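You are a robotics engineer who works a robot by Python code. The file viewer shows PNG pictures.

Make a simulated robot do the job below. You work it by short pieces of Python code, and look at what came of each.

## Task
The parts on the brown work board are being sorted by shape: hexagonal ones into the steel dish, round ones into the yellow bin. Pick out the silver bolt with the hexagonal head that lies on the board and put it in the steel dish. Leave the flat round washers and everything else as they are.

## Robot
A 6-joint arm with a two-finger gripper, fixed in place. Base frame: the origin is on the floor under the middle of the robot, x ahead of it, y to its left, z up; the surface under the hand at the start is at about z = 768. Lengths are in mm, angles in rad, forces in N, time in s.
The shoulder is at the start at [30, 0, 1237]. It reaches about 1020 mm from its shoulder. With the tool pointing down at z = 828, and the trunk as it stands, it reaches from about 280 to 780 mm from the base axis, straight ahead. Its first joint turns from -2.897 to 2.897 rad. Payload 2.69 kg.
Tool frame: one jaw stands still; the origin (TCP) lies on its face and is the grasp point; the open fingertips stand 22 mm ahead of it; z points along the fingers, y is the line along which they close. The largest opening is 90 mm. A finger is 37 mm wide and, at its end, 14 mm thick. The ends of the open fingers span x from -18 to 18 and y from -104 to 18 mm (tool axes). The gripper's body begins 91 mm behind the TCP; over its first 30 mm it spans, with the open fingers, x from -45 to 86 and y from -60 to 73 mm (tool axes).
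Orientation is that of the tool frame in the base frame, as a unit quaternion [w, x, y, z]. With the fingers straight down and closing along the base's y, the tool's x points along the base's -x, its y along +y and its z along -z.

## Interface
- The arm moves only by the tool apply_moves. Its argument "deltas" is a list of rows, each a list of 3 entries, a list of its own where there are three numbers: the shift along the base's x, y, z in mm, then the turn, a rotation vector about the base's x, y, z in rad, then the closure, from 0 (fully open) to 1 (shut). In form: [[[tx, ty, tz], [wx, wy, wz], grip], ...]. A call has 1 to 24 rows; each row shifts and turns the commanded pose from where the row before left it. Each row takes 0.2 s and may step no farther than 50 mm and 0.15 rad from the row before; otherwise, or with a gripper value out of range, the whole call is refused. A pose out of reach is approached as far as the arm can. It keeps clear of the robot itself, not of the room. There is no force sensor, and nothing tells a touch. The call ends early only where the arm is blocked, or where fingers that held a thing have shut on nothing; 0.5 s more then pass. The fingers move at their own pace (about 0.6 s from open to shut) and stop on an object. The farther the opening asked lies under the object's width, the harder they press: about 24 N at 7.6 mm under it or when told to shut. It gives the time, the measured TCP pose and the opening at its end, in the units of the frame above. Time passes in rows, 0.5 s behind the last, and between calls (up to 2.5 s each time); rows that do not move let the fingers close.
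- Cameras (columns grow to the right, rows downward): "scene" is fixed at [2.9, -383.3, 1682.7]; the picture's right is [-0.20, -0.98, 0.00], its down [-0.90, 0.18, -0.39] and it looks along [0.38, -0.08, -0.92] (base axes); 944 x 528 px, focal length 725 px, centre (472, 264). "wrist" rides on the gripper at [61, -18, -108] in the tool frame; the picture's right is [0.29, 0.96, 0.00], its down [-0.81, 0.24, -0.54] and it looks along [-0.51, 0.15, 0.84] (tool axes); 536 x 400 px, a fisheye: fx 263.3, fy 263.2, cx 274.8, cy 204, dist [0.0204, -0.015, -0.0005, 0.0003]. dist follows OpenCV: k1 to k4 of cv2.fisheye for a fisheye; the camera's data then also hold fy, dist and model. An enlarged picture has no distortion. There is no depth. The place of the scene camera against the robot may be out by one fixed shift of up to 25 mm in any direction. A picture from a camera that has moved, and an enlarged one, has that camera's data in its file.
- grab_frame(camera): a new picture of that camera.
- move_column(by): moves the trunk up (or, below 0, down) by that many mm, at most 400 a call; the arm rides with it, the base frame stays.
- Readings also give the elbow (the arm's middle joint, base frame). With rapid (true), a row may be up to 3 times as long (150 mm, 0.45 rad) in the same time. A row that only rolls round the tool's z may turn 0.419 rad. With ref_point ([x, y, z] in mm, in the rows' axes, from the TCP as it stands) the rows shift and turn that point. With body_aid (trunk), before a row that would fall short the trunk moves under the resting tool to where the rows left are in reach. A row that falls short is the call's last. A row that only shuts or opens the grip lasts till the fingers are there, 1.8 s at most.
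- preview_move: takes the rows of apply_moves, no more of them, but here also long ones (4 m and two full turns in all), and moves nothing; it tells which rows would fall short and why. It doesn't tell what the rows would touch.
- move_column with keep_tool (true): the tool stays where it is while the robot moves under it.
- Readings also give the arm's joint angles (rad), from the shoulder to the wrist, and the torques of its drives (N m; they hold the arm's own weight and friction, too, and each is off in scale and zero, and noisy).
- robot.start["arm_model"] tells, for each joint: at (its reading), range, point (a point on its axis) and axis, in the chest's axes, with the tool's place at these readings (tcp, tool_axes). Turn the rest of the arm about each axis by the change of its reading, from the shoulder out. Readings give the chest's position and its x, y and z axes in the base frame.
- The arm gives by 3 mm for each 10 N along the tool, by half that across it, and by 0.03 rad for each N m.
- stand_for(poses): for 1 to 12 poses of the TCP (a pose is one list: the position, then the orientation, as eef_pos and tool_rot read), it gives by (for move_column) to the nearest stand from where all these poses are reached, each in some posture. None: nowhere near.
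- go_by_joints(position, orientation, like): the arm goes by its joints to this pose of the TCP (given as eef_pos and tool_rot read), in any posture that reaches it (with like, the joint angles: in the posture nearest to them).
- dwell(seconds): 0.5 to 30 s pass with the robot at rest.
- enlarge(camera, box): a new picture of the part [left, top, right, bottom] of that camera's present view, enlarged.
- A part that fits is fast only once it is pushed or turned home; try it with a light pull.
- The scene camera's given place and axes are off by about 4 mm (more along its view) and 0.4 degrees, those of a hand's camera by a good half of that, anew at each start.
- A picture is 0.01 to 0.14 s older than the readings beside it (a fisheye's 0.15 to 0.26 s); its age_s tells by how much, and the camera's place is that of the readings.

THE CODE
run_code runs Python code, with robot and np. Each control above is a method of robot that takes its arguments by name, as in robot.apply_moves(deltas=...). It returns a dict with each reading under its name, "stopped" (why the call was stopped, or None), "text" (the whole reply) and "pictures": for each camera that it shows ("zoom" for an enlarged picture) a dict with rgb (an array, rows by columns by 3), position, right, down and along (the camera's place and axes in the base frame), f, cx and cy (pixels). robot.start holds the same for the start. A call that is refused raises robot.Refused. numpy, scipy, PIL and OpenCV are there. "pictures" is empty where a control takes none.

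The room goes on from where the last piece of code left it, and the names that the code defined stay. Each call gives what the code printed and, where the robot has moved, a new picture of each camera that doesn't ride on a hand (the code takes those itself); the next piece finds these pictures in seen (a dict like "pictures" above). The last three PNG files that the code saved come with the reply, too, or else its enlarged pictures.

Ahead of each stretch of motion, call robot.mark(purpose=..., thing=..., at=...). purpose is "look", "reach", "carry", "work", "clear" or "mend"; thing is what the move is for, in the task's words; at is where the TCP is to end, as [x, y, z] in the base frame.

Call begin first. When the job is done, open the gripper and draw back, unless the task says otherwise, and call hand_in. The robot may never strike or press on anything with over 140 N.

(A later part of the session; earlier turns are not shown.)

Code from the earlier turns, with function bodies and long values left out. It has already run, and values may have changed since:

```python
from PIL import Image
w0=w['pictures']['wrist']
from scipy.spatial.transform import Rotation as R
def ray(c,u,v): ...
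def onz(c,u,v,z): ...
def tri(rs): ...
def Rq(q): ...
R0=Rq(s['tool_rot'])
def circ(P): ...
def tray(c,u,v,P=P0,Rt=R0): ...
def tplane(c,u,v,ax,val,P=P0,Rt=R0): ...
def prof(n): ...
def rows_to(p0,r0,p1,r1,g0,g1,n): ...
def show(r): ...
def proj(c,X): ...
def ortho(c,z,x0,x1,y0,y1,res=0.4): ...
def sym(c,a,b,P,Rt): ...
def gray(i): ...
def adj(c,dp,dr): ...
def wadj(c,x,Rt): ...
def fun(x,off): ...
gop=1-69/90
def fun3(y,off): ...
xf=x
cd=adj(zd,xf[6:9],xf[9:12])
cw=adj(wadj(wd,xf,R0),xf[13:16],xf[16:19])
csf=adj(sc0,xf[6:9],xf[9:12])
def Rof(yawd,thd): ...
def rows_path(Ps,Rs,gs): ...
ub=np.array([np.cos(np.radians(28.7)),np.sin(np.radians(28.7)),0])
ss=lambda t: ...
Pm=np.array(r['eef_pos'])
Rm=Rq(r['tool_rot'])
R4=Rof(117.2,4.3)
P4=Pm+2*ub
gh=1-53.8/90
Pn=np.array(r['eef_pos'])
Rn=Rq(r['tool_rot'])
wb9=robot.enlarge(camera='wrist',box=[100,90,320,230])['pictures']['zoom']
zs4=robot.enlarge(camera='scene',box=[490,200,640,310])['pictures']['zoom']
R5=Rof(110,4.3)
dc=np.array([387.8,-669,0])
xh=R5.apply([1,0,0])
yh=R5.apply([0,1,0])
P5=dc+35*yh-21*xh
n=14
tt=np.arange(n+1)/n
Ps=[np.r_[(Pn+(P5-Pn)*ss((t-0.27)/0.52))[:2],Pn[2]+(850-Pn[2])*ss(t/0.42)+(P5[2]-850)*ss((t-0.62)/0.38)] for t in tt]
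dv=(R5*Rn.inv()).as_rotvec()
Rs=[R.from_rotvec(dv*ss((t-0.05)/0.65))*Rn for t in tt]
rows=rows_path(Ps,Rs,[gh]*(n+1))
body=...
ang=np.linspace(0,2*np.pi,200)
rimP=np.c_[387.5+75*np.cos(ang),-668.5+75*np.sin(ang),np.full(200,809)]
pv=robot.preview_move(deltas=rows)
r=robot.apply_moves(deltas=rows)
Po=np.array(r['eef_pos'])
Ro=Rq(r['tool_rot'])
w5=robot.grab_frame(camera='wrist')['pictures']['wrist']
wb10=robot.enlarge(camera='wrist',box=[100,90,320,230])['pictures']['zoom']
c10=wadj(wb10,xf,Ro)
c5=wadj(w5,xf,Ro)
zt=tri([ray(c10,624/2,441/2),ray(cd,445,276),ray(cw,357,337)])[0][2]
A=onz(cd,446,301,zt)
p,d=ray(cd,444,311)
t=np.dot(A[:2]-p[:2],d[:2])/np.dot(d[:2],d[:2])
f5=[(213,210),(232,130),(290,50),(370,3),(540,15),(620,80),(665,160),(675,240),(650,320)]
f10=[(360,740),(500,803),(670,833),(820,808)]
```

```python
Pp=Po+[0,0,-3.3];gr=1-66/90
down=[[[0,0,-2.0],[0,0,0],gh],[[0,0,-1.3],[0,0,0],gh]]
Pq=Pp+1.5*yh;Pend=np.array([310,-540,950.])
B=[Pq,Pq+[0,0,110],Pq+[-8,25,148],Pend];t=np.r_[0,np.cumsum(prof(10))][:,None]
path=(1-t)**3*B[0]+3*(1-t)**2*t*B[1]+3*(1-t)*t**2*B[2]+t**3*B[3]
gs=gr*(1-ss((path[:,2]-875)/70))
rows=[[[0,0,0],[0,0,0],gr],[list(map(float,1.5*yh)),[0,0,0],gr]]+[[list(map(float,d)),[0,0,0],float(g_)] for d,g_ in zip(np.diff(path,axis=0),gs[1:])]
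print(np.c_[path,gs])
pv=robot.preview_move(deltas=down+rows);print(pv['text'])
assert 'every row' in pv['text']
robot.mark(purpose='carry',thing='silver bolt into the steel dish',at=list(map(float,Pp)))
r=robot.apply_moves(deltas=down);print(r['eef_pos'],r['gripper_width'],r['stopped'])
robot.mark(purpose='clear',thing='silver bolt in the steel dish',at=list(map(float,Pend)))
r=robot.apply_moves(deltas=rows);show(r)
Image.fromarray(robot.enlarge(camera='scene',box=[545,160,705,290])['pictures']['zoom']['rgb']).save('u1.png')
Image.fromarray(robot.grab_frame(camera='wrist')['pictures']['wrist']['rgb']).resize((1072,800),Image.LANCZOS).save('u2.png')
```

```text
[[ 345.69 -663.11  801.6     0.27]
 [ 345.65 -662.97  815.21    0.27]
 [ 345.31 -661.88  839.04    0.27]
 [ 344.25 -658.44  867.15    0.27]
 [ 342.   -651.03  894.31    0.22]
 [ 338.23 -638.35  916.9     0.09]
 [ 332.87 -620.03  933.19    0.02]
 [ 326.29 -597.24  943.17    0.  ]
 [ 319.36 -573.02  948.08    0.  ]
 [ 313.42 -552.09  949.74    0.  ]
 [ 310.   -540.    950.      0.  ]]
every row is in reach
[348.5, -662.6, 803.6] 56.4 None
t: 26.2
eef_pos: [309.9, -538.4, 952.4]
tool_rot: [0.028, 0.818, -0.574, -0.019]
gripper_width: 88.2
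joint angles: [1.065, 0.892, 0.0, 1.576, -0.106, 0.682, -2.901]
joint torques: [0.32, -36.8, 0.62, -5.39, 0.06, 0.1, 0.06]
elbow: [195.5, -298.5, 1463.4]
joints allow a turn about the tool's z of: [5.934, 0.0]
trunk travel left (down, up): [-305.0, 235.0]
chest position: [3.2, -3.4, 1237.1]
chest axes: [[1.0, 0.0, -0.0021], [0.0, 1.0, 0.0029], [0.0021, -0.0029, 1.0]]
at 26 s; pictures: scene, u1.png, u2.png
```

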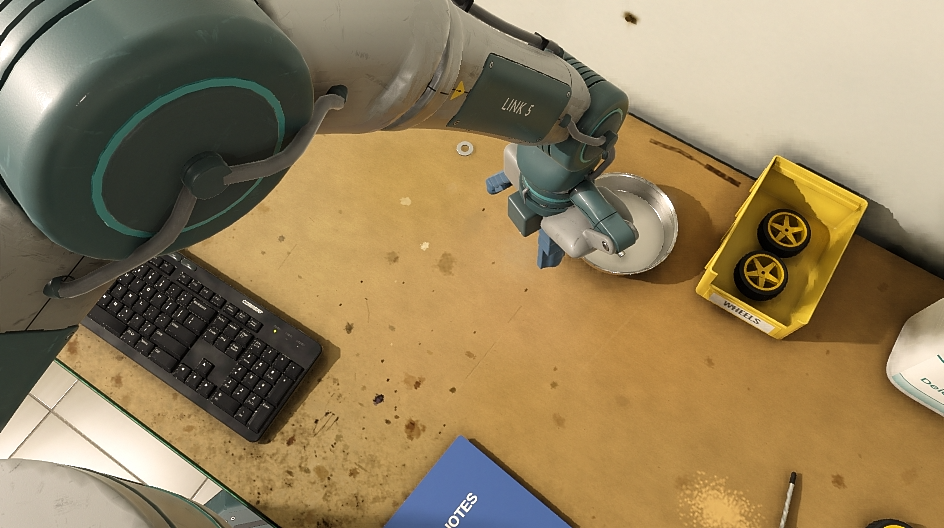

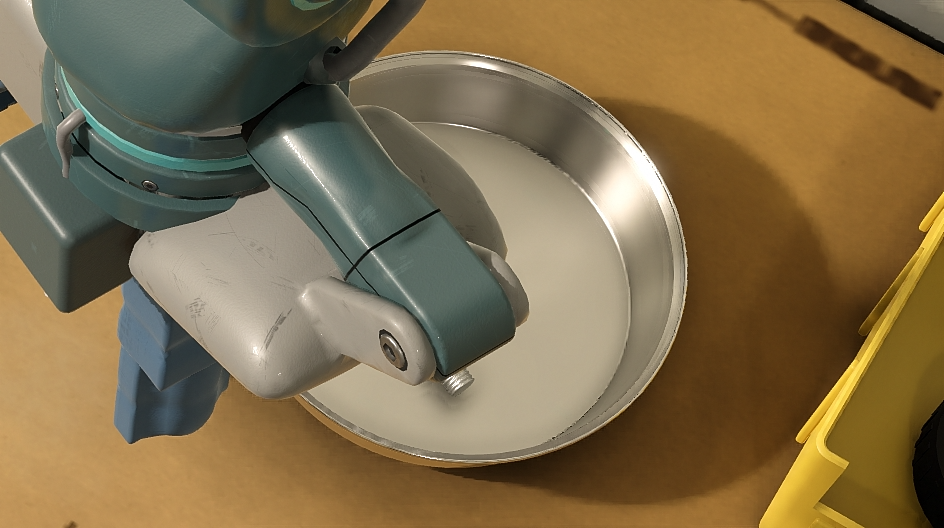

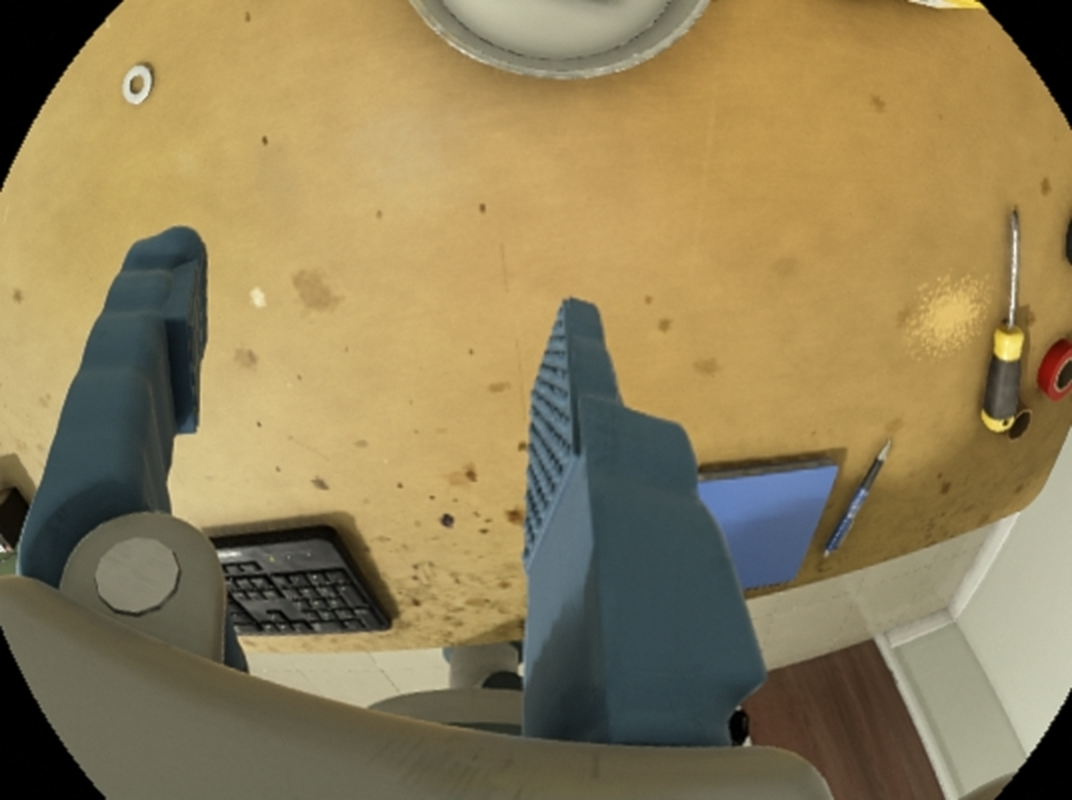

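```python
print('bolt end now',onz(cd,463,386,783),'at release',Po+Ro.apply([2.5,0,18]))
Rz=Rq(r['tool_rot']);w6=robot.grab_frame(camera='wrist')['pictures']['wrist']
print('washer now',onz(wadj(w6,xf,Rz),138/2,83/2,769),'at start',onz(wadj(w0,xf,R0),317/2,345/2,769))
print('washer 2 now',onz(csf,465,148,769),'at start',onz(wadj(w0,xf,R0),407/2,416/2,769))
Image.fromarray(robot.enlarge(camera='scene',box=[575,220,665,285])['pictures']['zoom']['rgb']).save('v1.png')
```

```text
bolt end now [ 349.15 -665.13  783.  ] at release [ 346.86 -665.43  786.95]
washer now [ 559.51 -493.69  769.  ] at start [ 511.44 -584.5   769.  ]
washer 2 now [ 563.28 -492.94  769.  ] at start [ 560.91 -493.85  769.  ]
at 26 s; pictures: v1.png
```

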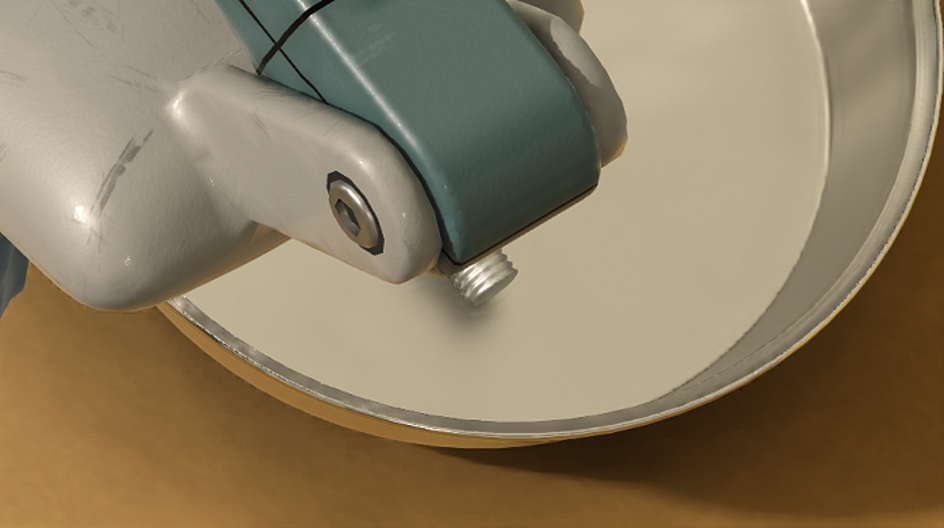

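```python
print(onz(c5,43/2,273/2,769),'at start',onz(wadj(w0,xf,R0),317/2,345/2,769))
```

```text
[ 513.95 -586.16  769.  ] at start [ 511.44 -584.5   769.  ]
at 26 s; pictures: none, as the robot has not moved
```

Request:
hand_in()

```text
Handed in.
```

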